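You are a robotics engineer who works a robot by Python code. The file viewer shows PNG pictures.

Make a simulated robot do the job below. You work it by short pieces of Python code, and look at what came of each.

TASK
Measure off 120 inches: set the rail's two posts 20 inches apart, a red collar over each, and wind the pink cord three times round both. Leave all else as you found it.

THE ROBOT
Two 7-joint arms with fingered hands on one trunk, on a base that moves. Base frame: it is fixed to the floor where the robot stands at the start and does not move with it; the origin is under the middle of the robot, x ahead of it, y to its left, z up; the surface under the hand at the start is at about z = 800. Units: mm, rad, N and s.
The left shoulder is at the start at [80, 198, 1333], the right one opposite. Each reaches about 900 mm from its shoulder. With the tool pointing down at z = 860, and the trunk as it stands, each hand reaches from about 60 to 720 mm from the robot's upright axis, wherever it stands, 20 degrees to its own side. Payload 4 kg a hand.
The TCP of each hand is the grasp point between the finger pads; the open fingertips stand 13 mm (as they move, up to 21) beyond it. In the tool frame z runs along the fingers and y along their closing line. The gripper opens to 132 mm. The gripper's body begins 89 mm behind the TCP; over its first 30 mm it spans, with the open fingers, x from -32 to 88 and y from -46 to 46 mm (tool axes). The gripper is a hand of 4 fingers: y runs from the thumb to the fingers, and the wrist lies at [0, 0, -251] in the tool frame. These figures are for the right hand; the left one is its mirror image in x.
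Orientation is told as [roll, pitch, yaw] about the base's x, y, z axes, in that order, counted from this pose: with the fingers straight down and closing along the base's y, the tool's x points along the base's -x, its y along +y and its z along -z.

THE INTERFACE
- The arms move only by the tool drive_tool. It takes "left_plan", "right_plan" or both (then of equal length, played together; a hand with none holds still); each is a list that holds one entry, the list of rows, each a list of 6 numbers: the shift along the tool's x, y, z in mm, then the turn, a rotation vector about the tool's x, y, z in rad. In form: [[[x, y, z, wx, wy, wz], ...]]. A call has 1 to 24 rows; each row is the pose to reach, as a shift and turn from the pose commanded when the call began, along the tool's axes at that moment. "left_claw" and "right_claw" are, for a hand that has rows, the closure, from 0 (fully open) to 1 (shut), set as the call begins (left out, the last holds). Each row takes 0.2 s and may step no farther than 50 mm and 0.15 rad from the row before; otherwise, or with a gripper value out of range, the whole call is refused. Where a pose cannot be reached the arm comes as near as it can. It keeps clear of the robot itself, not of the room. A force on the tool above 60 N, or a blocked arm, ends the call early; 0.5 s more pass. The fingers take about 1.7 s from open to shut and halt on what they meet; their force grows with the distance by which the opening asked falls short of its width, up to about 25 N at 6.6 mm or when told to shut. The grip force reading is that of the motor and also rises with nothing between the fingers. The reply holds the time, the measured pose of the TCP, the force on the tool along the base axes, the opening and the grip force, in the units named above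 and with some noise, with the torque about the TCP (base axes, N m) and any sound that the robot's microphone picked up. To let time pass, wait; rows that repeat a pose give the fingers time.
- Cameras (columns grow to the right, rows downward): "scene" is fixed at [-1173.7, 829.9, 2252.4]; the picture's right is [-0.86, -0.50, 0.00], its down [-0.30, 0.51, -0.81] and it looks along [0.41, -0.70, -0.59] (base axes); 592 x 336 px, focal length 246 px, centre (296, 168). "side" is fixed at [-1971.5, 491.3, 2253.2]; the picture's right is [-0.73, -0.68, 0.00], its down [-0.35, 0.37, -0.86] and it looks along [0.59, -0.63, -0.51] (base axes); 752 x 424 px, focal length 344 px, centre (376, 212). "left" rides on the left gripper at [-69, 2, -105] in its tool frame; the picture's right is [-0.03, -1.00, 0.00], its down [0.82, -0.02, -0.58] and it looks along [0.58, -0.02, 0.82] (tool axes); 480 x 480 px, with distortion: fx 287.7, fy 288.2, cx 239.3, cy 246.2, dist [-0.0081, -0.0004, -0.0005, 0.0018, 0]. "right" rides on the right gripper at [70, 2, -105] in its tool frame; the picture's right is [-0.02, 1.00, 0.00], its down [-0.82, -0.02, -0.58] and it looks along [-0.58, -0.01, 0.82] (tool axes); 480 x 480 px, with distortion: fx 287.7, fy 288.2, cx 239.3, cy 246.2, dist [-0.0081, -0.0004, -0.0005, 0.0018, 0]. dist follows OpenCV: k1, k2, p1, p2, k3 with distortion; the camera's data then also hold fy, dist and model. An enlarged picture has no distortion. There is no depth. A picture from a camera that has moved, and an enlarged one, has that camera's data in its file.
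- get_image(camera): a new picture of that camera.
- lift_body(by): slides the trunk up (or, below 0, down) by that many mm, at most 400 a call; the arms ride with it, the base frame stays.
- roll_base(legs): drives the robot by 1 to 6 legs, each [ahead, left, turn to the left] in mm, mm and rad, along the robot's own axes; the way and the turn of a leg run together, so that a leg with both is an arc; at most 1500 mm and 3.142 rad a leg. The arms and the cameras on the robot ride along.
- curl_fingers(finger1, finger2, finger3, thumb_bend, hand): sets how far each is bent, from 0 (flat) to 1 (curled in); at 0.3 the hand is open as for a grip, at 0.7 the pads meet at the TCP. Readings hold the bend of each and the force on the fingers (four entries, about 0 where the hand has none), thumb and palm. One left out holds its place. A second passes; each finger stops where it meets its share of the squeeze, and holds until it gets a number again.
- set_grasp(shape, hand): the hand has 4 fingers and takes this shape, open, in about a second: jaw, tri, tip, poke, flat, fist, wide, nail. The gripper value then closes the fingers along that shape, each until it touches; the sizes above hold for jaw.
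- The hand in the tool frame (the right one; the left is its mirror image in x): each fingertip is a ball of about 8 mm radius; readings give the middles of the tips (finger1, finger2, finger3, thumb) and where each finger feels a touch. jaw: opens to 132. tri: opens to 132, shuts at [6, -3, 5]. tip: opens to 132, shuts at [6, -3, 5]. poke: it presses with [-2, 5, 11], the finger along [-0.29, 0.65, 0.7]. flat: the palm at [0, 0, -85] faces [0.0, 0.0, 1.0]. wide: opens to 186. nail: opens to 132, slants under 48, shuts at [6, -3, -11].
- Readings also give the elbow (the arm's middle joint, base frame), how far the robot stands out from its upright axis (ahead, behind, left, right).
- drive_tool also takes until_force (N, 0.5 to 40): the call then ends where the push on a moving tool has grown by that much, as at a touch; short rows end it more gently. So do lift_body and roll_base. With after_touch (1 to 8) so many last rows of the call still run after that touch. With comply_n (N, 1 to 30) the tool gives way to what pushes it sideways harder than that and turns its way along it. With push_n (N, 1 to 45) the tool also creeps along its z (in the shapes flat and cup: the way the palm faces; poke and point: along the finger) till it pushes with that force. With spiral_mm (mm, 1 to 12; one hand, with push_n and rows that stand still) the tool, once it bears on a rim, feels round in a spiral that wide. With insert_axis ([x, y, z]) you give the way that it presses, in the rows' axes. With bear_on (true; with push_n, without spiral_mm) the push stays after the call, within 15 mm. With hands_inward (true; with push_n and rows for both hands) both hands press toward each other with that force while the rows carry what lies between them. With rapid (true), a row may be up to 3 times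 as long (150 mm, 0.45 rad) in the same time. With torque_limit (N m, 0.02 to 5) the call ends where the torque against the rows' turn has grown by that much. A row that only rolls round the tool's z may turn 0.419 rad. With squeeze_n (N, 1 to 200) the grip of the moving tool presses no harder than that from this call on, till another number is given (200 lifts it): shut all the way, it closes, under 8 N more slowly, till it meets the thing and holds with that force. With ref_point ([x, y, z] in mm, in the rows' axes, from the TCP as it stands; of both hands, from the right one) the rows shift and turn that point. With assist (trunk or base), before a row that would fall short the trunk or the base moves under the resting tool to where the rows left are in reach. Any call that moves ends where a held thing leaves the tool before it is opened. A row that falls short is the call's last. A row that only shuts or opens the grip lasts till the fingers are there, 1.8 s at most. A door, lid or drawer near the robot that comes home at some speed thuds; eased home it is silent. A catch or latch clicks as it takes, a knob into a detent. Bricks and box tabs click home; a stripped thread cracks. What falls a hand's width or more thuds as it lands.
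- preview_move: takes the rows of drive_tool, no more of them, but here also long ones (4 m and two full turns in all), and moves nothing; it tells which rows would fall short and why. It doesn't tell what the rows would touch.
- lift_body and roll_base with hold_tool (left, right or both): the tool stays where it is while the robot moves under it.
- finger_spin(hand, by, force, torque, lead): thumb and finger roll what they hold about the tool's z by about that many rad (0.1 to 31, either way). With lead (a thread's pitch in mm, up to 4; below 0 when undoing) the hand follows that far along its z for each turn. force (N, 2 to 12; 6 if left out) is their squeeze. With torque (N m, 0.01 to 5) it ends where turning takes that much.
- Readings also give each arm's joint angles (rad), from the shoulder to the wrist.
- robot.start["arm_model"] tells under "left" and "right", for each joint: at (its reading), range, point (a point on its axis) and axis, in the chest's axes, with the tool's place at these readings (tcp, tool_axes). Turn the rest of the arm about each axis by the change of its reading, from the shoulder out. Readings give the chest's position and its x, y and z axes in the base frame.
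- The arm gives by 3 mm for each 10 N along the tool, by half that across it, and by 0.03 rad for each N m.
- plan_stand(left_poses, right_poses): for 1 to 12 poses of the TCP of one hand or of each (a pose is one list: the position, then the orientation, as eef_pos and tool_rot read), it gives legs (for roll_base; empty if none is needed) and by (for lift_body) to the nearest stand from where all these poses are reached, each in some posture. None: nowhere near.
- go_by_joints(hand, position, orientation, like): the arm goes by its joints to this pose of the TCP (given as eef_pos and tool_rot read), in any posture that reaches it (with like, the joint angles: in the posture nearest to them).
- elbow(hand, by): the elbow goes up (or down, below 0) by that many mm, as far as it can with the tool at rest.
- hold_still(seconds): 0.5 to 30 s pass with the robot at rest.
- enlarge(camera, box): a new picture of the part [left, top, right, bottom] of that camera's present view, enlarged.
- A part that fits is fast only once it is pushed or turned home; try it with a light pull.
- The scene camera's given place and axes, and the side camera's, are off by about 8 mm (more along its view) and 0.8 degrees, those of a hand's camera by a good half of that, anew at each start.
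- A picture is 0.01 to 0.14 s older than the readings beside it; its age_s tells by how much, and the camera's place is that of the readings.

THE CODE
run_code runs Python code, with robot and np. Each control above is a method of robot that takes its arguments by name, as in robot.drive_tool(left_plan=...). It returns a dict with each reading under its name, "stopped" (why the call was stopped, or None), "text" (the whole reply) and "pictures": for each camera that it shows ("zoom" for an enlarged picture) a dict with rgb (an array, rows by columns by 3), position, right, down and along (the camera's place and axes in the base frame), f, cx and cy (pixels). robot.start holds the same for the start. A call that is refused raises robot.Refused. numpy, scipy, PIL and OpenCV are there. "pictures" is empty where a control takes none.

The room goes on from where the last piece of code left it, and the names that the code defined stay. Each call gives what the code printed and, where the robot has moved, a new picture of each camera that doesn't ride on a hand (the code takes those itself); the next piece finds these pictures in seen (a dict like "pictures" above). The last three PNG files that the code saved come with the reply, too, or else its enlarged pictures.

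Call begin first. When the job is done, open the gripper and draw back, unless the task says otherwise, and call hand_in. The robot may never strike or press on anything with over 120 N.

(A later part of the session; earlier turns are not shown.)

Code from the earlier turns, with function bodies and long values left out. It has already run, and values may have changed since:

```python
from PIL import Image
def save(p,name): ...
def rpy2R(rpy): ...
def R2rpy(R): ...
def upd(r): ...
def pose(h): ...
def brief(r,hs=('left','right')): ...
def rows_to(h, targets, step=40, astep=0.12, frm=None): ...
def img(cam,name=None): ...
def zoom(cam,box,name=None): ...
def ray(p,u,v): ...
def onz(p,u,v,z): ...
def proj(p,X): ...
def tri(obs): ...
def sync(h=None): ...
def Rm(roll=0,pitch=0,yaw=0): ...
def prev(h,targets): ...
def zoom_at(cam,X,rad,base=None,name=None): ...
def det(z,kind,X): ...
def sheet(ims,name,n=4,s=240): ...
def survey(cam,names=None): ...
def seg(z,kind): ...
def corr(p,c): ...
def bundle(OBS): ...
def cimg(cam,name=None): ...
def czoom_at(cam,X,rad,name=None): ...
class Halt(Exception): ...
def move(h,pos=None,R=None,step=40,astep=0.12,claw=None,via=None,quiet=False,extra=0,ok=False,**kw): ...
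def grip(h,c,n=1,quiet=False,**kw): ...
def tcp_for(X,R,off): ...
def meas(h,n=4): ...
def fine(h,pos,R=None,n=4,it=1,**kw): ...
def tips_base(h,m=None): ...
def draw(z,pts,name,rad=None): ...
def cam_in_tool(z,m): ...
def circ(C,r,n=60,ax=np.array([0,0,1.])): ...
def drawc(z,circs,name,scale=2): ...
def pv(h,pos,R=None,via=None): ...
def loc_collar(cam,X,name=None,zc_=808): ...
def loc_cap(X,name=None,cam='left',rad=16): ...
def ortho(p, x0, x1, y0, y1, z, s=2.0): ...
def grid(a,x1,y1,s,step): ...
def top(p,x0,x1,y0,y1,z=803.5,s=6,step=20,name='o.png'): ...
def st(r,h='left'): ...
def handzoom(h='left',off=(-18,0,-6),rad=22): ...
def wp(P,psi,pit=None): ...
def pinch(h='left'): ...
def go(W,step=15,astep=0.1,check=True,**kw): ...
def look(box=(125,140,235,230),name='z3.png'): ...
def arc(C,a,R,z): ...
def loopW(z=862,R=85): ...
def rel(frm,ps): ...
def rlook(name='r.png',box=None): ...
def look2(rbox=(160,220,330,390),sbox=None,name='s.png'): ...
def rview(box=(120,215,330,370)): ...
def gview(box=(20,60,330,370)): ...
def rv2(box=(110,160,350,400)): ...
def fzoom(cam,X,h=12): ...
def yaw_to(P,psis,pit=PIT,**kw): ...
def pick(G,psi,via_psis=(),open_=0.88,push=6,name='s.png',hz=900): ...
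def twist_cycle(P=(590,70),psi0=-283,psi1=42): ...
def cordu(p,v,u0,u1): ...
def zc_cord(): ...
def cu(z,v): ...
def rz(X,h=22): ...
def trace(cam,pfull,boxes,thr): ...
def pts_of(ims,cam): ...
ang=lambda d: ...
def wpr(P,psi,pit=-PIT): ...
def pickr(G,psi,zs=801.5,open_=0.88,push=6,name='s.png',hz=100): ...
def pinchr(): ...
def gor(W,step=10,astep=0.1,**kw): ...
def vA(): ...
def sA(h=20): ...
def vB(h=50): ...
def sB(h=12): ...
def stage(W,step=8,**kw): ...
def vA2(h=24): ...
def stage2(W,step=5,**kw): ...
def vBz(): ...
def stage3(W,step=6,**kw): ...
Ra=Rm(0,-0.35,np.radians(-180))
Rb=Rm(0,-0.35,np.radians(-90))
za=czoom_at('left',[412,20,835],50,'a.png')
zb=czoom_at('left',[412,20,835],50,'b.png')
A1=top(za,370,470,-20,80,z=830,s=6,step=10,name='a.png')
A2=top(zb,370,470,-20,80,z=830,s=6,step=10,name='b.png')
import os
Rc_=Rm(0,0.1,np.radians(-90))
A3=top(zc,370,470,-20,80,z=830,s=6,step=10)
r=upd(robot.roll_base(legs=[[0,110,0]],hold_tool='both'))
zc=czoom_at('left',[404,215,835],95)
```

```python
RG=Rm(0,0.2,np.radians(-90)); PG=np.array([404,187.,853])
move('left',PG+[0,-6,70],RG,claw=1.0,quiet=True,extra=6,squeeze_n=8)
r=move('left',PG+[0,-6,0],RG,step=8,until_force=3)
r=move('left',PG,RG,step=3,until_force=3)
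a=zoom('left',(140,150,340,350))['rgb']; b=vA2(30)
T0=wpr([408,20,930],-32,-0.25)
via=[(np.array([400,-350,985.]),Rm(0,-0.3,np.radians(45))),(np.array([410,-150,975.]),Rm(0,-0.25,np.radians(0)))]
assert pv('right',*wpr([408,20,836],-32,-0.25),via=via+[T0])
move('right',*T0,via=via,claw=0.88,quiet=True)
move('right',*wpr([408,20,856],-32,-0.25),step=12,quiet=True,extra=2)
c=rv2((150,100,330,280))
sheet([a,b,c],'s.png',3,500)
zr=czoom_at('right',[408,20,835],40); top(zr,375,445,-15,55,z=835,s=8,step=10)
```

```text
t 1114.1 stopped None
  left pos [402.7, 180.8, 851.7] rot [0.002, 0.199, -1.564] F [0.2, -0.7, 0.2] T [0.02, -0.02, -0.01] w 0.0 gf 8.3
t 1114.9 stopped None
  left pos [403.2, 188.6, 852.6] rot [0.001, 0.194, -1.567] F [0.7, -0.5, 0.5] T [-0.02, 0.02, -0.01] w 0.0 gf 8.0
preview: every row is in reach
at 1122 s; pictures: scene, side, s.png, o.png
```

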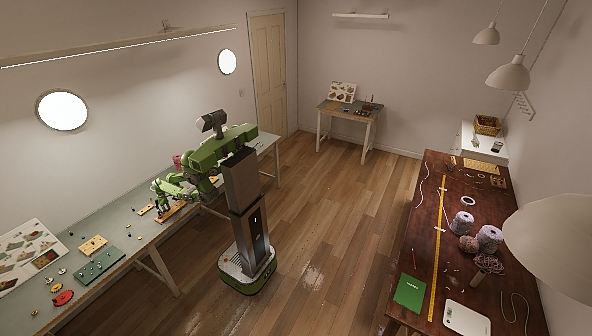

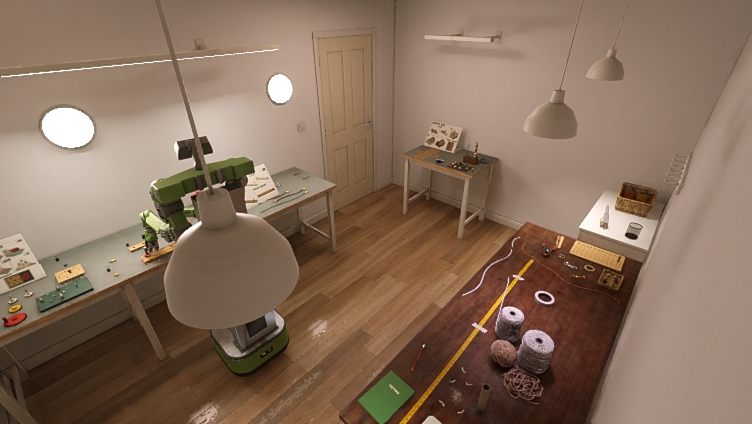

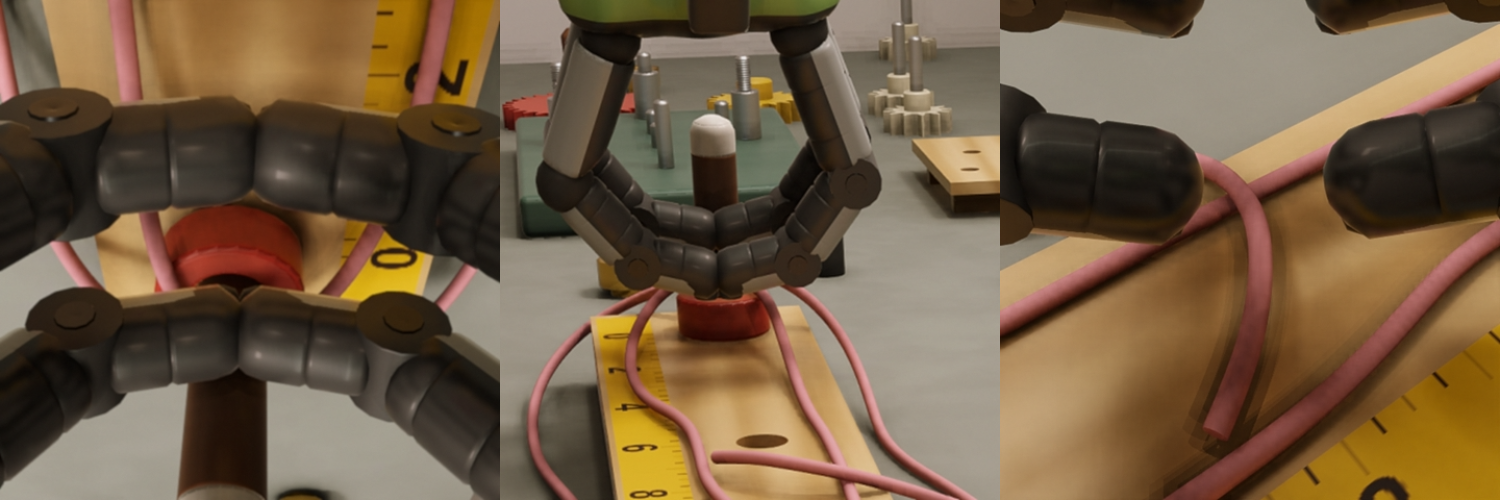

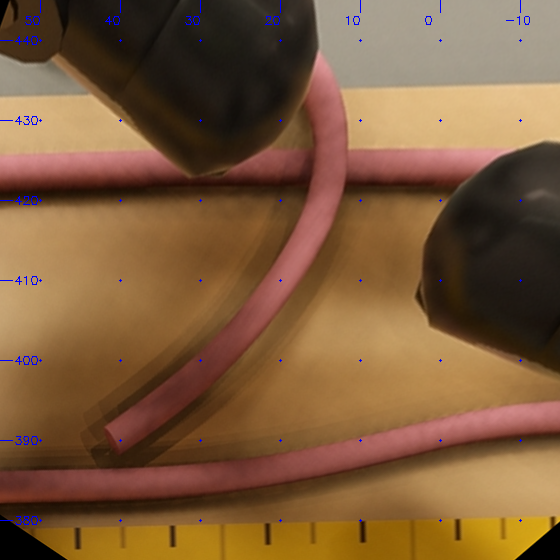

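```python
r=move('right',*wpr([408,21,835.5],-32,-0.25),step=4,quiet=True,extra=2); print(pinchr())
a=rv2((170,110,310,250))
r=grip('right',1.0,n=12,squeeze_n=5); b=rv2((170,110,310,250))
for sq in (12,200): r=grip('right',1.0,n=5,squeeze_n=sq,quiet=True)
print(r['right_fingertips'])
gor([([412,16,852],-28,-0.25)],step=4); c=rv2((170,110,310,250))
sheet([a,b,c],'s.png',3,500)
```

```text
[408.607  21.463 833.673]
1.0 w 0.0 gf 4.5 tips [[18.7, 5.9, -9.1], [-18.3, 5.5, -10.0], [-18.3, -4.9, -8.6], [18.0, -7.3, -9.2]] ff [0.0, 0.0, 0.1, 0.0, 0.0, 0.0] F [-0.2, -0.3, 0.1] None
[[18.3, 6.4, -9.9], [-17.6, 5.0, -9.4], [-18.2, -5.3, -10.0], [18.0, -5.9, -10.0]]
preview: every row is in reach
pinchr [412.341  18.302 850.411] F [-0.17, -0.13, 0.06] gf 25.0 j [-0.744, 0.243, 1.021, 0.279, 0.309, -1.765, 0.22]
at 1131 s; pictures: scene, side, s.png
```

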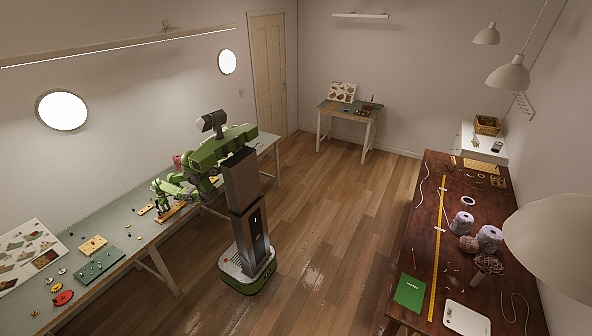

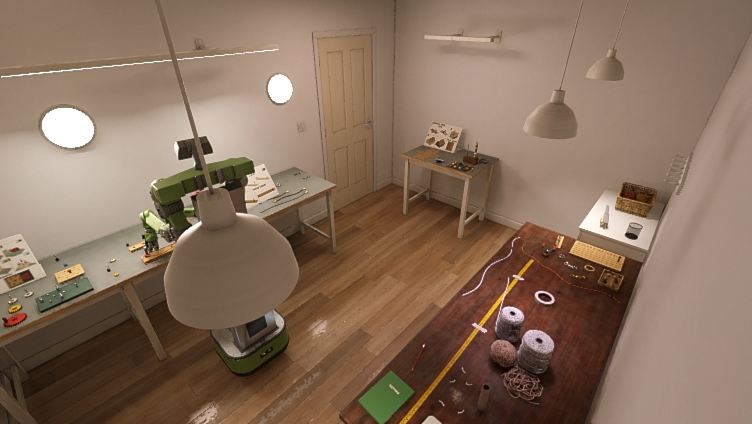

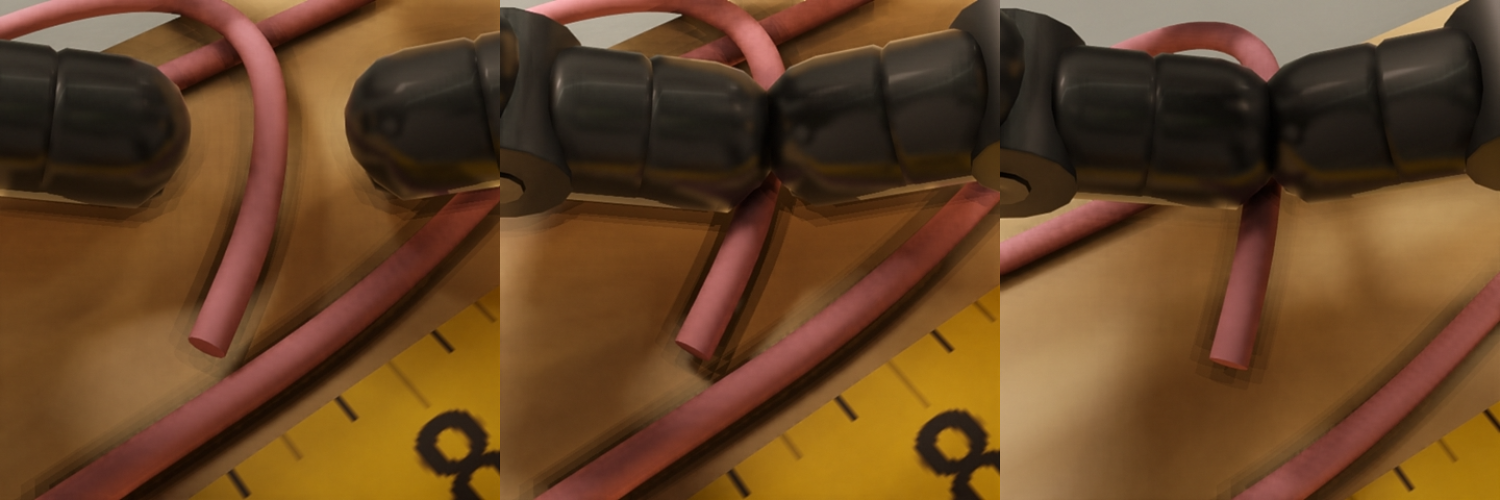

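```python
gor([([450,-10,868],5,-0.25),([470,-50,872],45,-0.25),([480,-90,875],80,-0.25)],step=8)
def lA(): return zoom('left',(130,130,350,350))['rgb']
def sAll(): 
    return zoom('scene',(140,160,230,225))['rgb']
ims=[];im2=[]
def stageR(W,step=8,**kw):
    gor(W,step=step,**kw); ims.append(sA(12)); im2.append(sB(14))
ims.append(sA(12)); im2.append(sB(14))
stageR([([485,-140,878],85,-0.25)])
stageR([([490,-190,882],88,-0.25)])
sheet(ims+im2,'s.png',3,480)
Image.fromarray(lA()).save('t.png')
```

```text
preview: every row is in reach
pinchr [479.846 -88.466 874.469] F [-0.05, 0.55, -0.15] gf 24.8 j [-0.361, 0.199, 0.979, 0.497, 0.808, -1.876, -2.0]
preview: every row is in reach
pinchr [ 485.882 -137.284  878.864] F [0.46, 0.24, 0.26] gf 24.6 j [-0.264, 0.159, 1.016, 0.517, 0.869, -1.96, -2.133]
preview: every row is in reach
pinchr [ 488.818 -189.251  882.188] F [-0.21, 0.35, -0.16] gf 25.0 j [-0.159, 0.134, 1.04, 0.531, 0.92, -2.028, -2.244]
at 1140 s; pictures: scene, side, s.png, t.png
```

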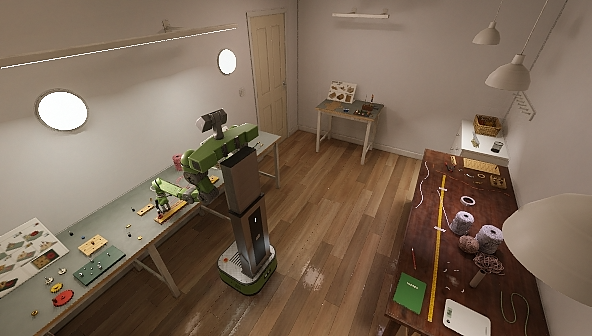

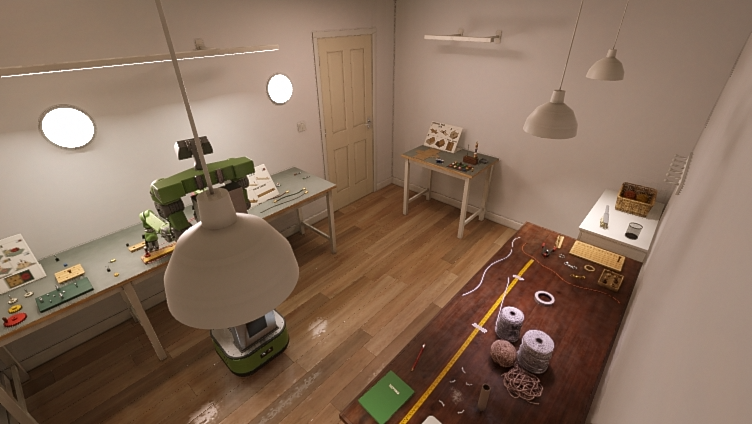

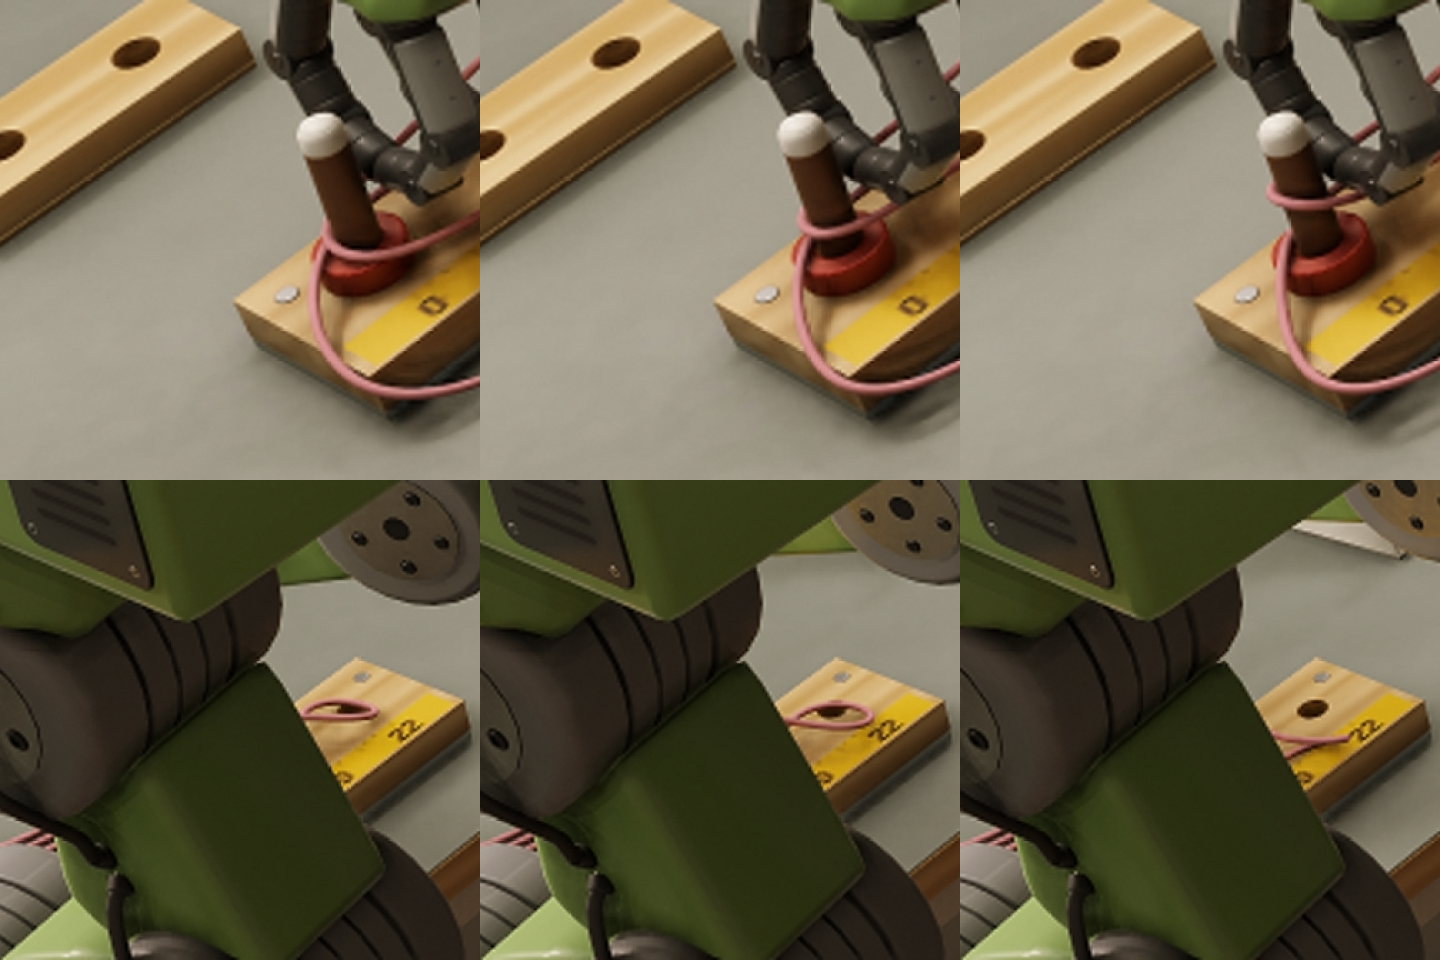

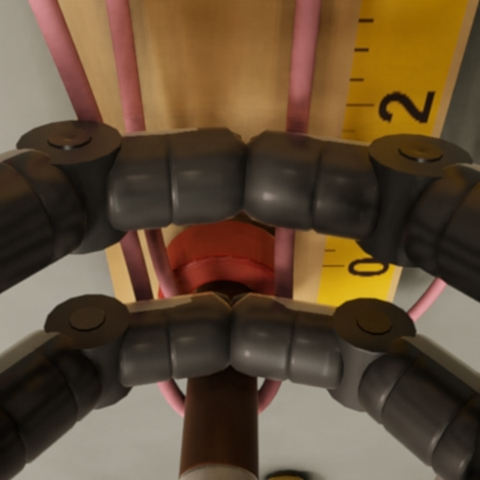

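```python
r=upd(robot.roll_base(legs=[[10,-270,0]],hold_tool='both')); print(r['stopped'],r['robot x, y, heading'],r['chest position'],pose('left')[0],pinchr(),r['left_force'],r['left_joint angles'],r['left_elbow'])
sync()
r=move('left',PG,RG,step=3,until_force=3)
sheet([sA(12),sB(14),lA()],'s.png',3,480)
zoom('scene',(140,150,230,225),'c.png')
```

```text
None [-77.8, -386.0, 0.0] [-74.4, -385.5, 1319.5] [402.9 183.9 852.3] [ 488.518 -193.751  880.788] [-0.5, 0.9, 0.2] [0.686, 0.229, 0.916, 0.483, 0.419, -1.815, -0.108] [162.4, -56.9, 1118.8]
t 1147.5 stopped None
  left pos [405.0, 186.3, 854.7] rot [0.001, 0.194, -1.567] F [-0.7, 0.3, -0.1] T [-0.02, -0.01, 0.01] w 0.0 gf 8.5
at 1148 s; pictures: scene, side, s.png, c.png
```

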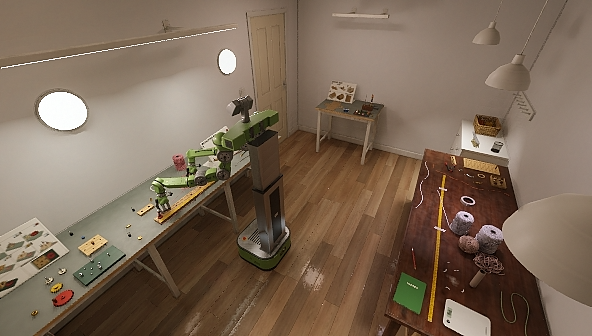

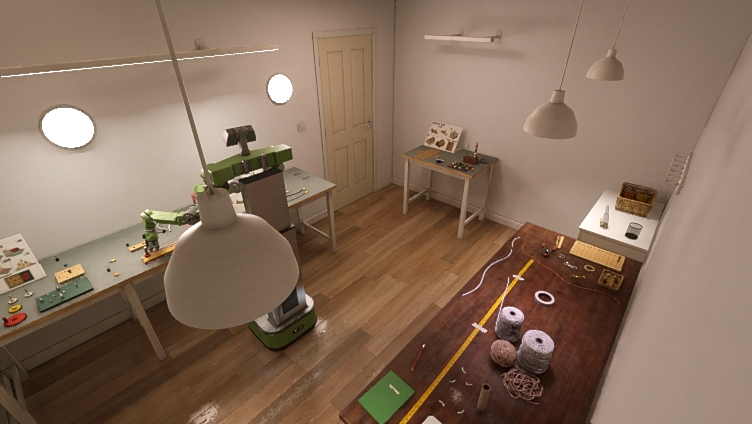

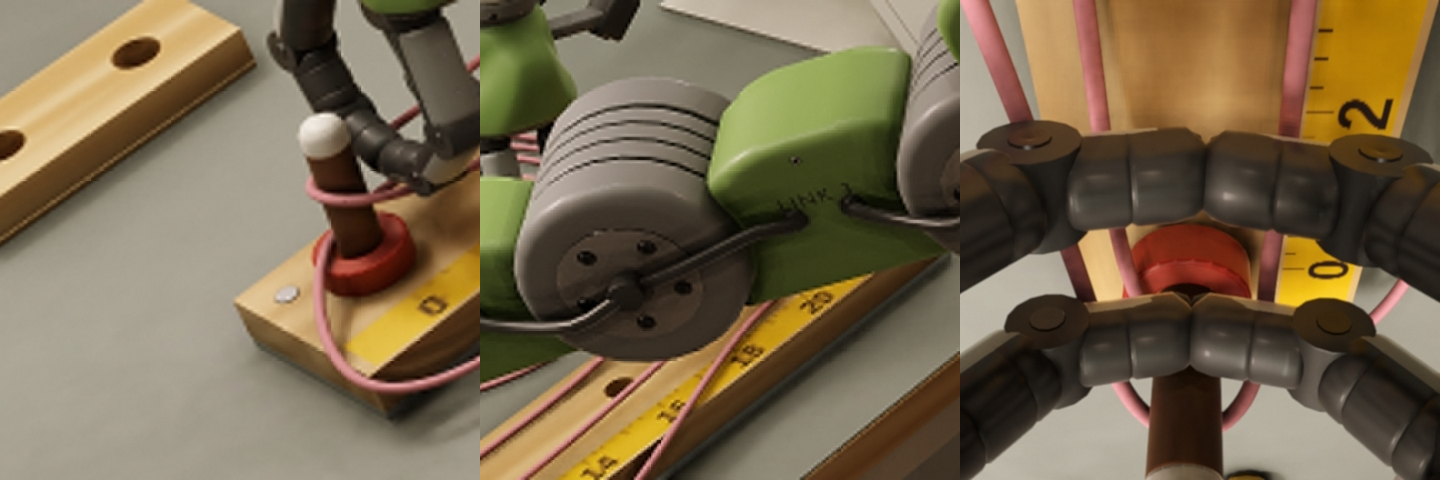

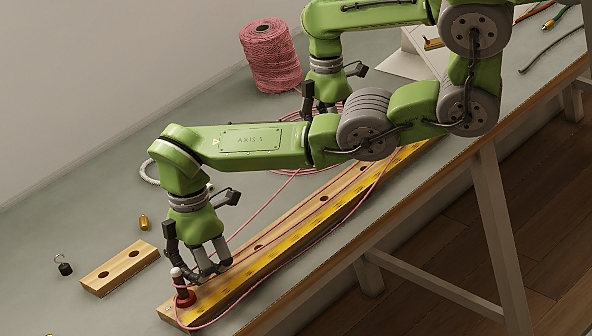

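```python
r=upd(robot.elbow(hand='left',by=130)); print(r['stopped'],r['left_elbow'],pose('left')[0],r['left_force'],r['left_joint angles'])
sheet([sA(12),sB(14),lA()],'s.png',3,480)
```

```text
None [167.4, -56.2, 1163.4] [405.3 186.5 854.8] [0.1, -0.5, 1.0] [0.686, 0.253, 1.056, 0.175, 0.33, -1.62, -0.173]
at 1149 s; pictures: scene, side, s.png
```

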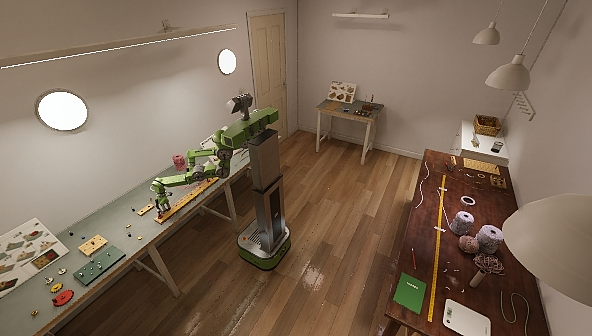

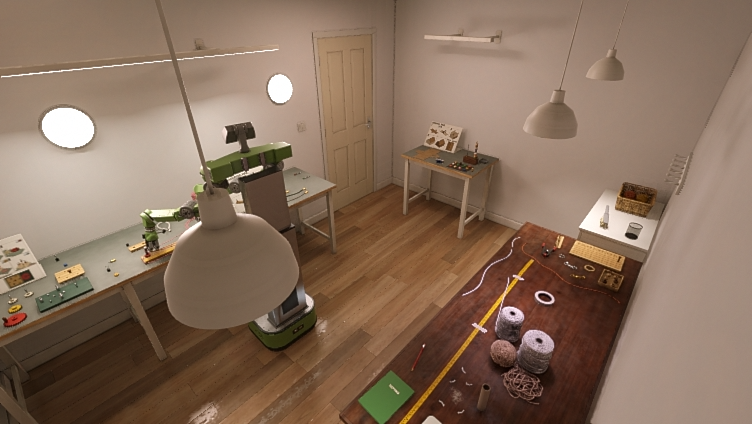

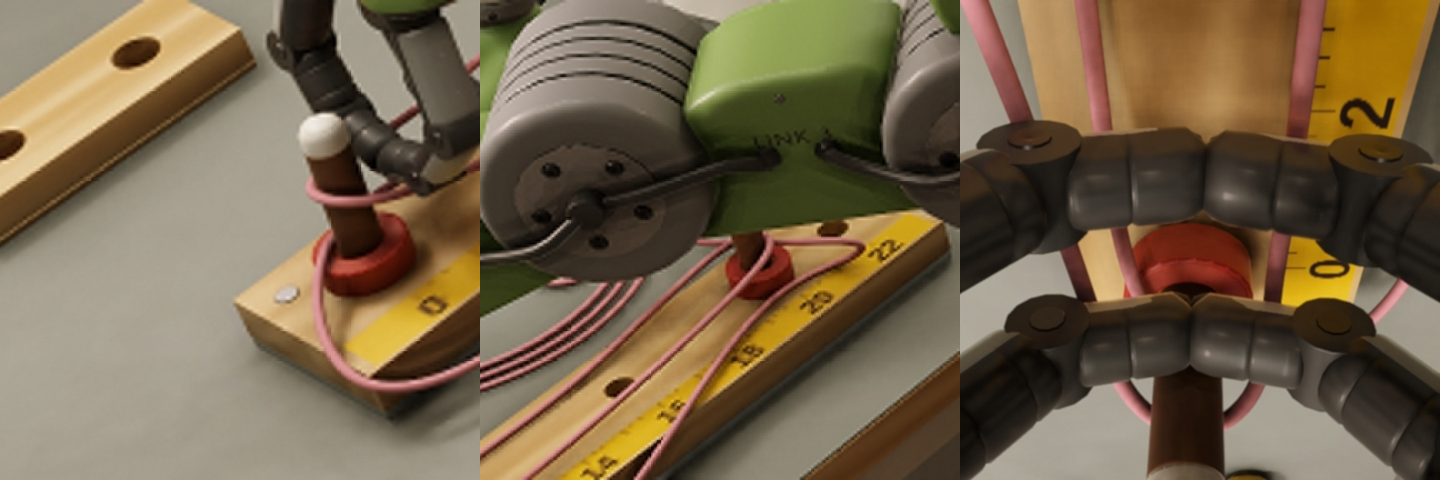

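```python
ims=[];im2=[]
stageR([([492,-240,890],88,-0.25)],step=6)
stageR([([492,-290,894],86,-0.3)],step=6)
stageR([([488,-340,896],86,-0.35)],step=6)
sheet(ims+im2,'s.png',3,480)
rlook('r.png')
```

```text
preview: every row is in reach
pinchr [ 492.008 -239.751  889.688] F [-0.32, 0.27, 0.0] gf 24.7 j [-0.557, 0.628, 0.468, 0.525, 0.759, -1.784, -2.0]
preview: every row is in reach
pinchr [ 492.004 -290.703  893.082] F [0.02, -0.08, 0.11] gf 25.1 j [-0.457, 0.412, 0.637, 0.658, 0.859, -1.878, -2.0]
preview: every row is in reach
pinchr [ 487.684 -340.958  896.645] F [-0.13, 0.24, 0.15] gf 25.2 j [-0.356, 0.255, 0.747, 0.756, 0.955, -1.96, -2.042]
at 1157 s; pictures: scene, side, s.png, r.png
```

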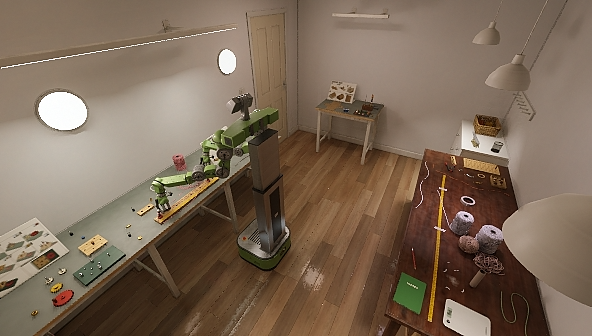

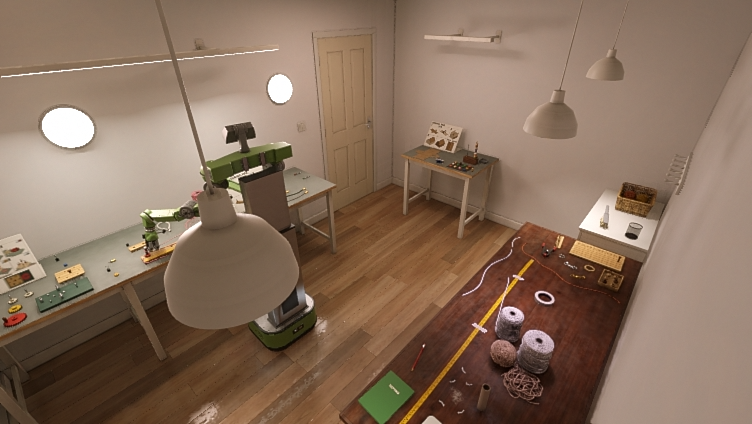

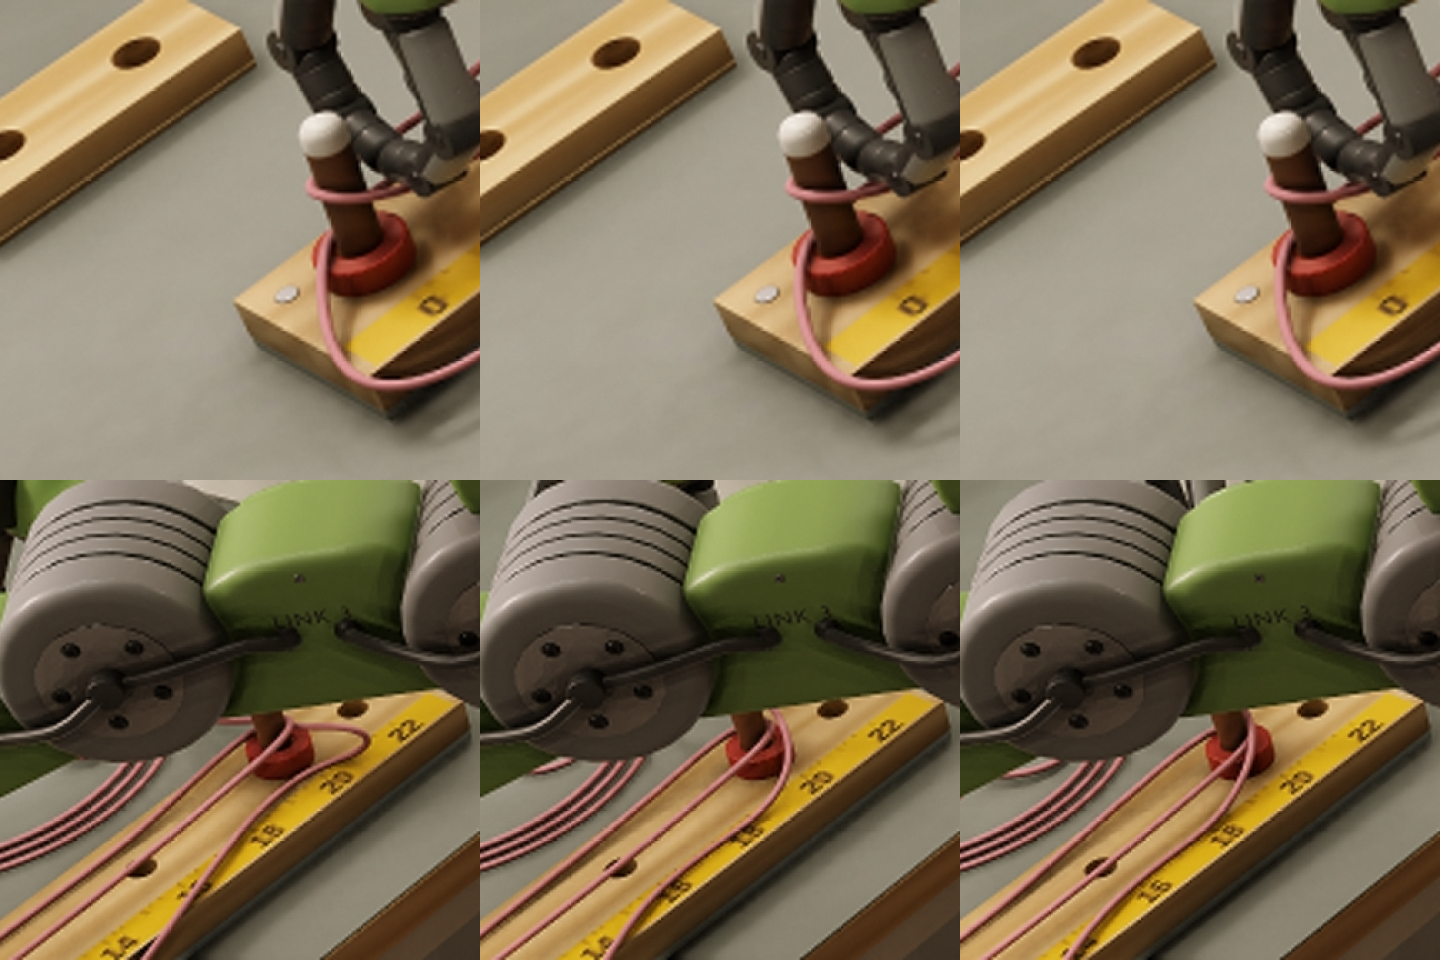

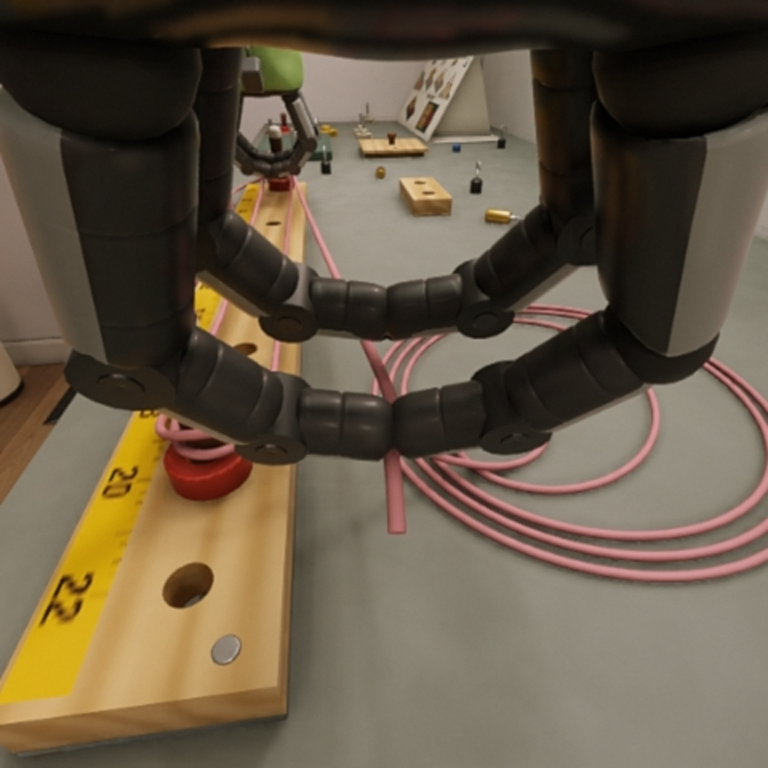

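```python
ims=[];im2=[]
gor([([470,-385,900],88,-0.35)],step=6)
p=rlook('r.png')
u,v=proj(p,[425,-280,855]); 
Image.fromarray(zoom('right',[u-60,v-60,u+60,v+60])['rgb'][::-1,::-1].copy()).resize((600,600)).save('t.png')
sheet([sA(12),sB(10)],'s.png',2,480)
```

```text
preview: every row is in reach
pinchr [ 469.887 -385.582  900.65 ] F [-0.24, 0.27, -0.01] gf 24.8 j [-0.278, 0.105, 0.859, 0.841, 1.042, -2.079, -2.065]
at 1160 s; pictures: scene, side, r.png, t.png, s.png
```

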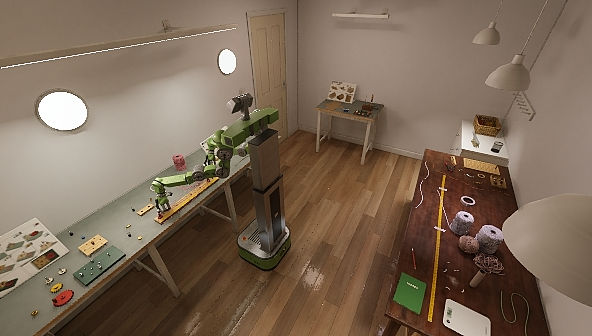

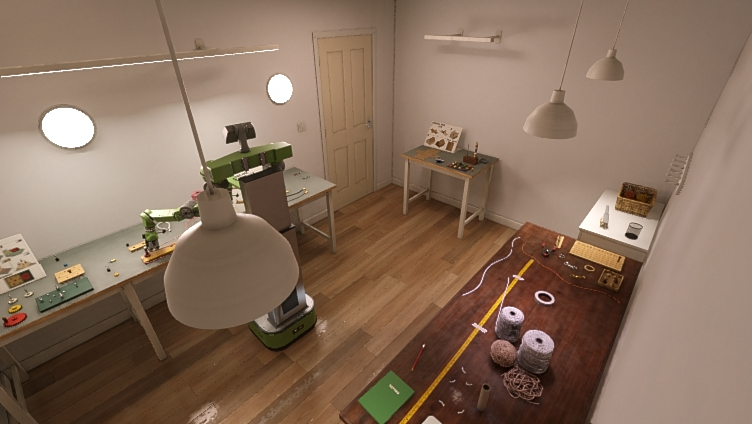

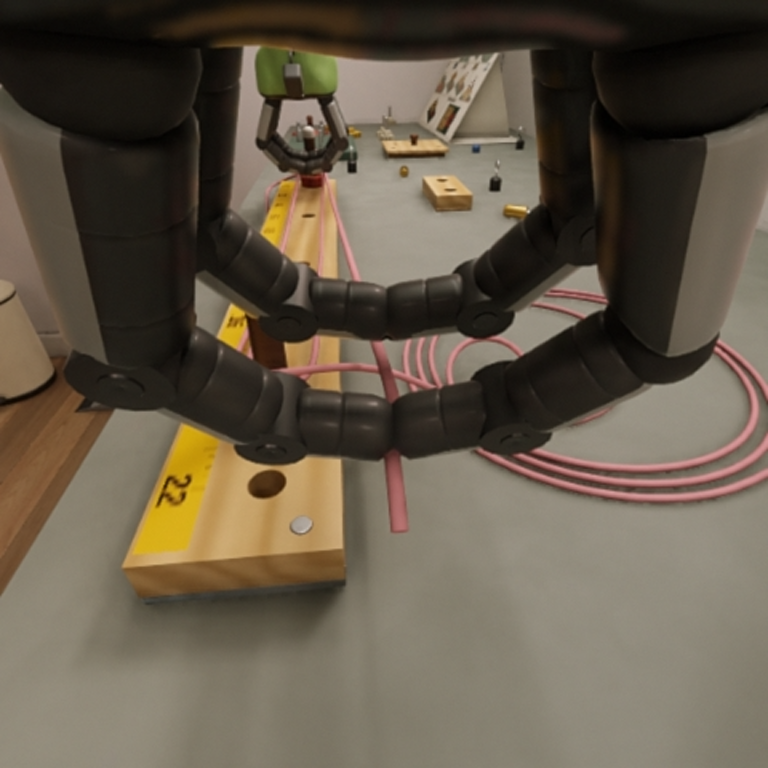

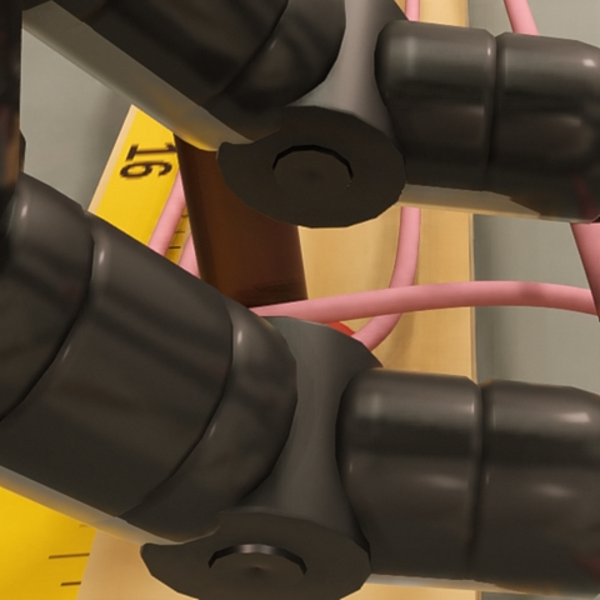

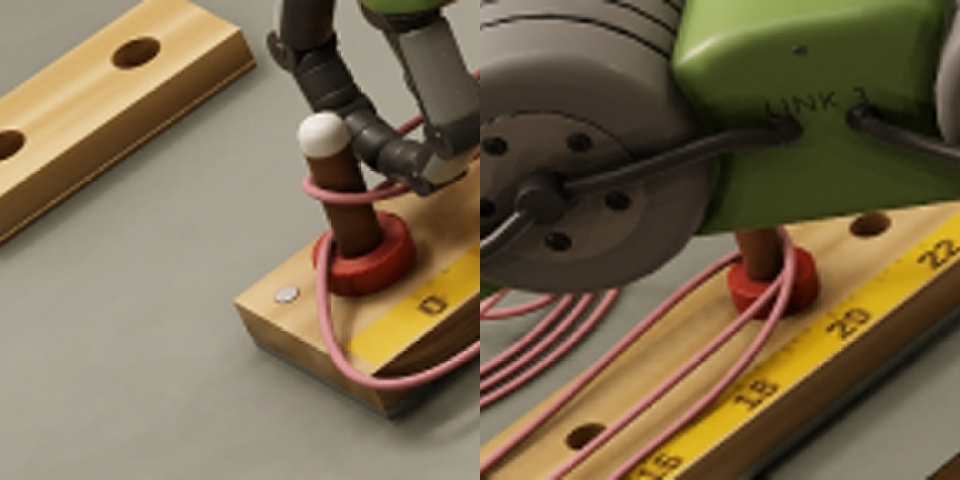

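```python
def rB(h=55):
    p=cimg('right'); u,v=proj(p,[455,-280,850])
    u=min(max(u,h),480-h); v=min(max(v,h),480-h)
    return zoom('right',[u-h,v-h,u+h,v+h])['rgb'][::-1,::-1].copy()
def stageR(W,step=8,h=55,**kw):
    gor(W,step=step,**kw); ims.append(rB(h)); im2.append(sA(10))
ims=[];im2=[]
stageR([([445,-440,900],90,-0.3)],step=6,h=80)
stageR([([440,-500,900],90,-0.25)],step=6,h=70)
stageR([([440,-560,900],90,-0.25)],step=6,h=60)
sheet(ims+im2,'s.png',3,480)
```

```text
preview: every row is in reach
pinchr [ 445.865 -439.553  900.063] F [-0.21, 0.51, -0.16] gf 25.1 j [-0.197, -0.058, 0.965, 0.935, 1.086, -2.208, -2.093]
preview: every row is in reach
pinchr [ 440.561 -500.566  899.154] F [0.22, 0.84, 0.34] gf 25.0 j [-0.091, -0.117, 1.011, 0.963, 1.098, -2.297, -2.142]
preview: every row is in reach
pinchr [ 438.961 -560.066  899.954] F [0.07, 0.11, -0.3] gf 24.6 j [0.044, -0.129, 1.021, 0.963, 1.141, -2.354, -2.234]
at 1168 s; pictures: scene, side, s.png
```

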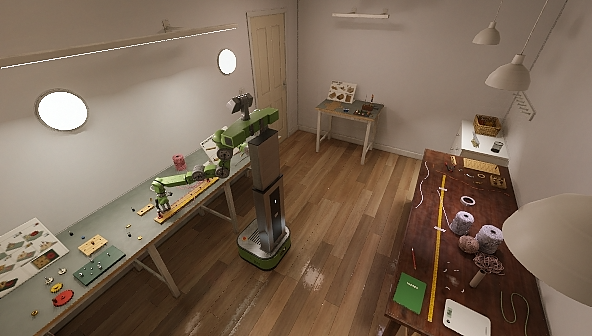

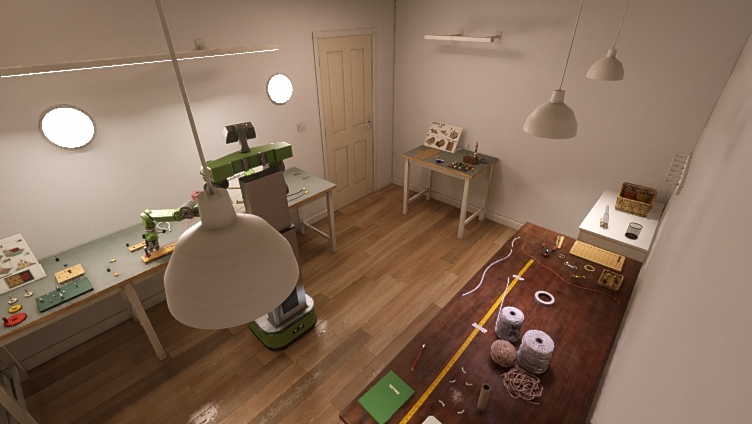

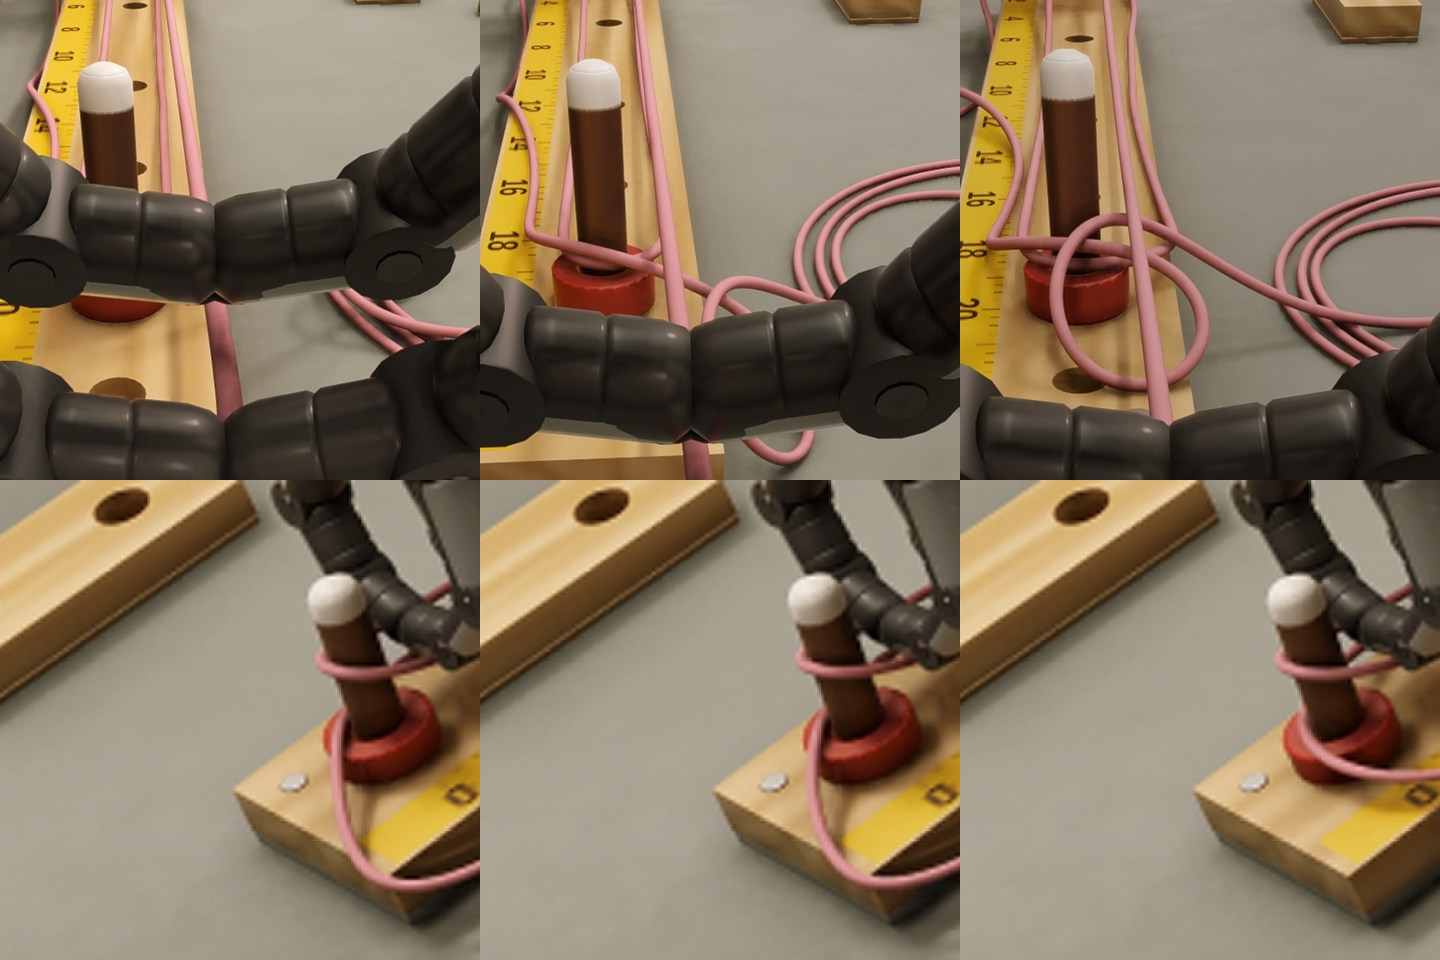

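```python
ims=[];im2=[]
stageR([([440,-610,905],90,-0.25)],step=6,h=55)
stageR([([440,-660,910],90,-0.25)],step=6,h=50)
stageR([([440,-710,915],90,-0.25)],step=6,h=45)
sheet(ims+im2,'s.png',3,480)
zoom('scene',(160,120,280,200),'c.png')
```

```text
preview: every row is in reach
pinchr [ 438.942 -610.065  904.754] F [0.2, 0.0, 0.28] gf 24.9 j [0.159, -0.11, 1.031, 0.937, 1.182, -2.41, -2.302]
preview: every row is in reach
pinchr [ 438.28  -661.066  909.735] F [0.07, 0.26, 0.21] gf 24.6 j [0.269, -0.068, 1.028, 0.897, 1.215, -2.461, -2.375]
preview: every row is in reach
pinchr [ 439.618 -708.966  915.016] F [-0.21, 0.13, 0.34] gf 24.8 j [0.37, 0.01, 1.0, 0.84, 1.237, -2.498, -2.449]
at 1176 s; pictures: scene, side, s.png, c.png
```

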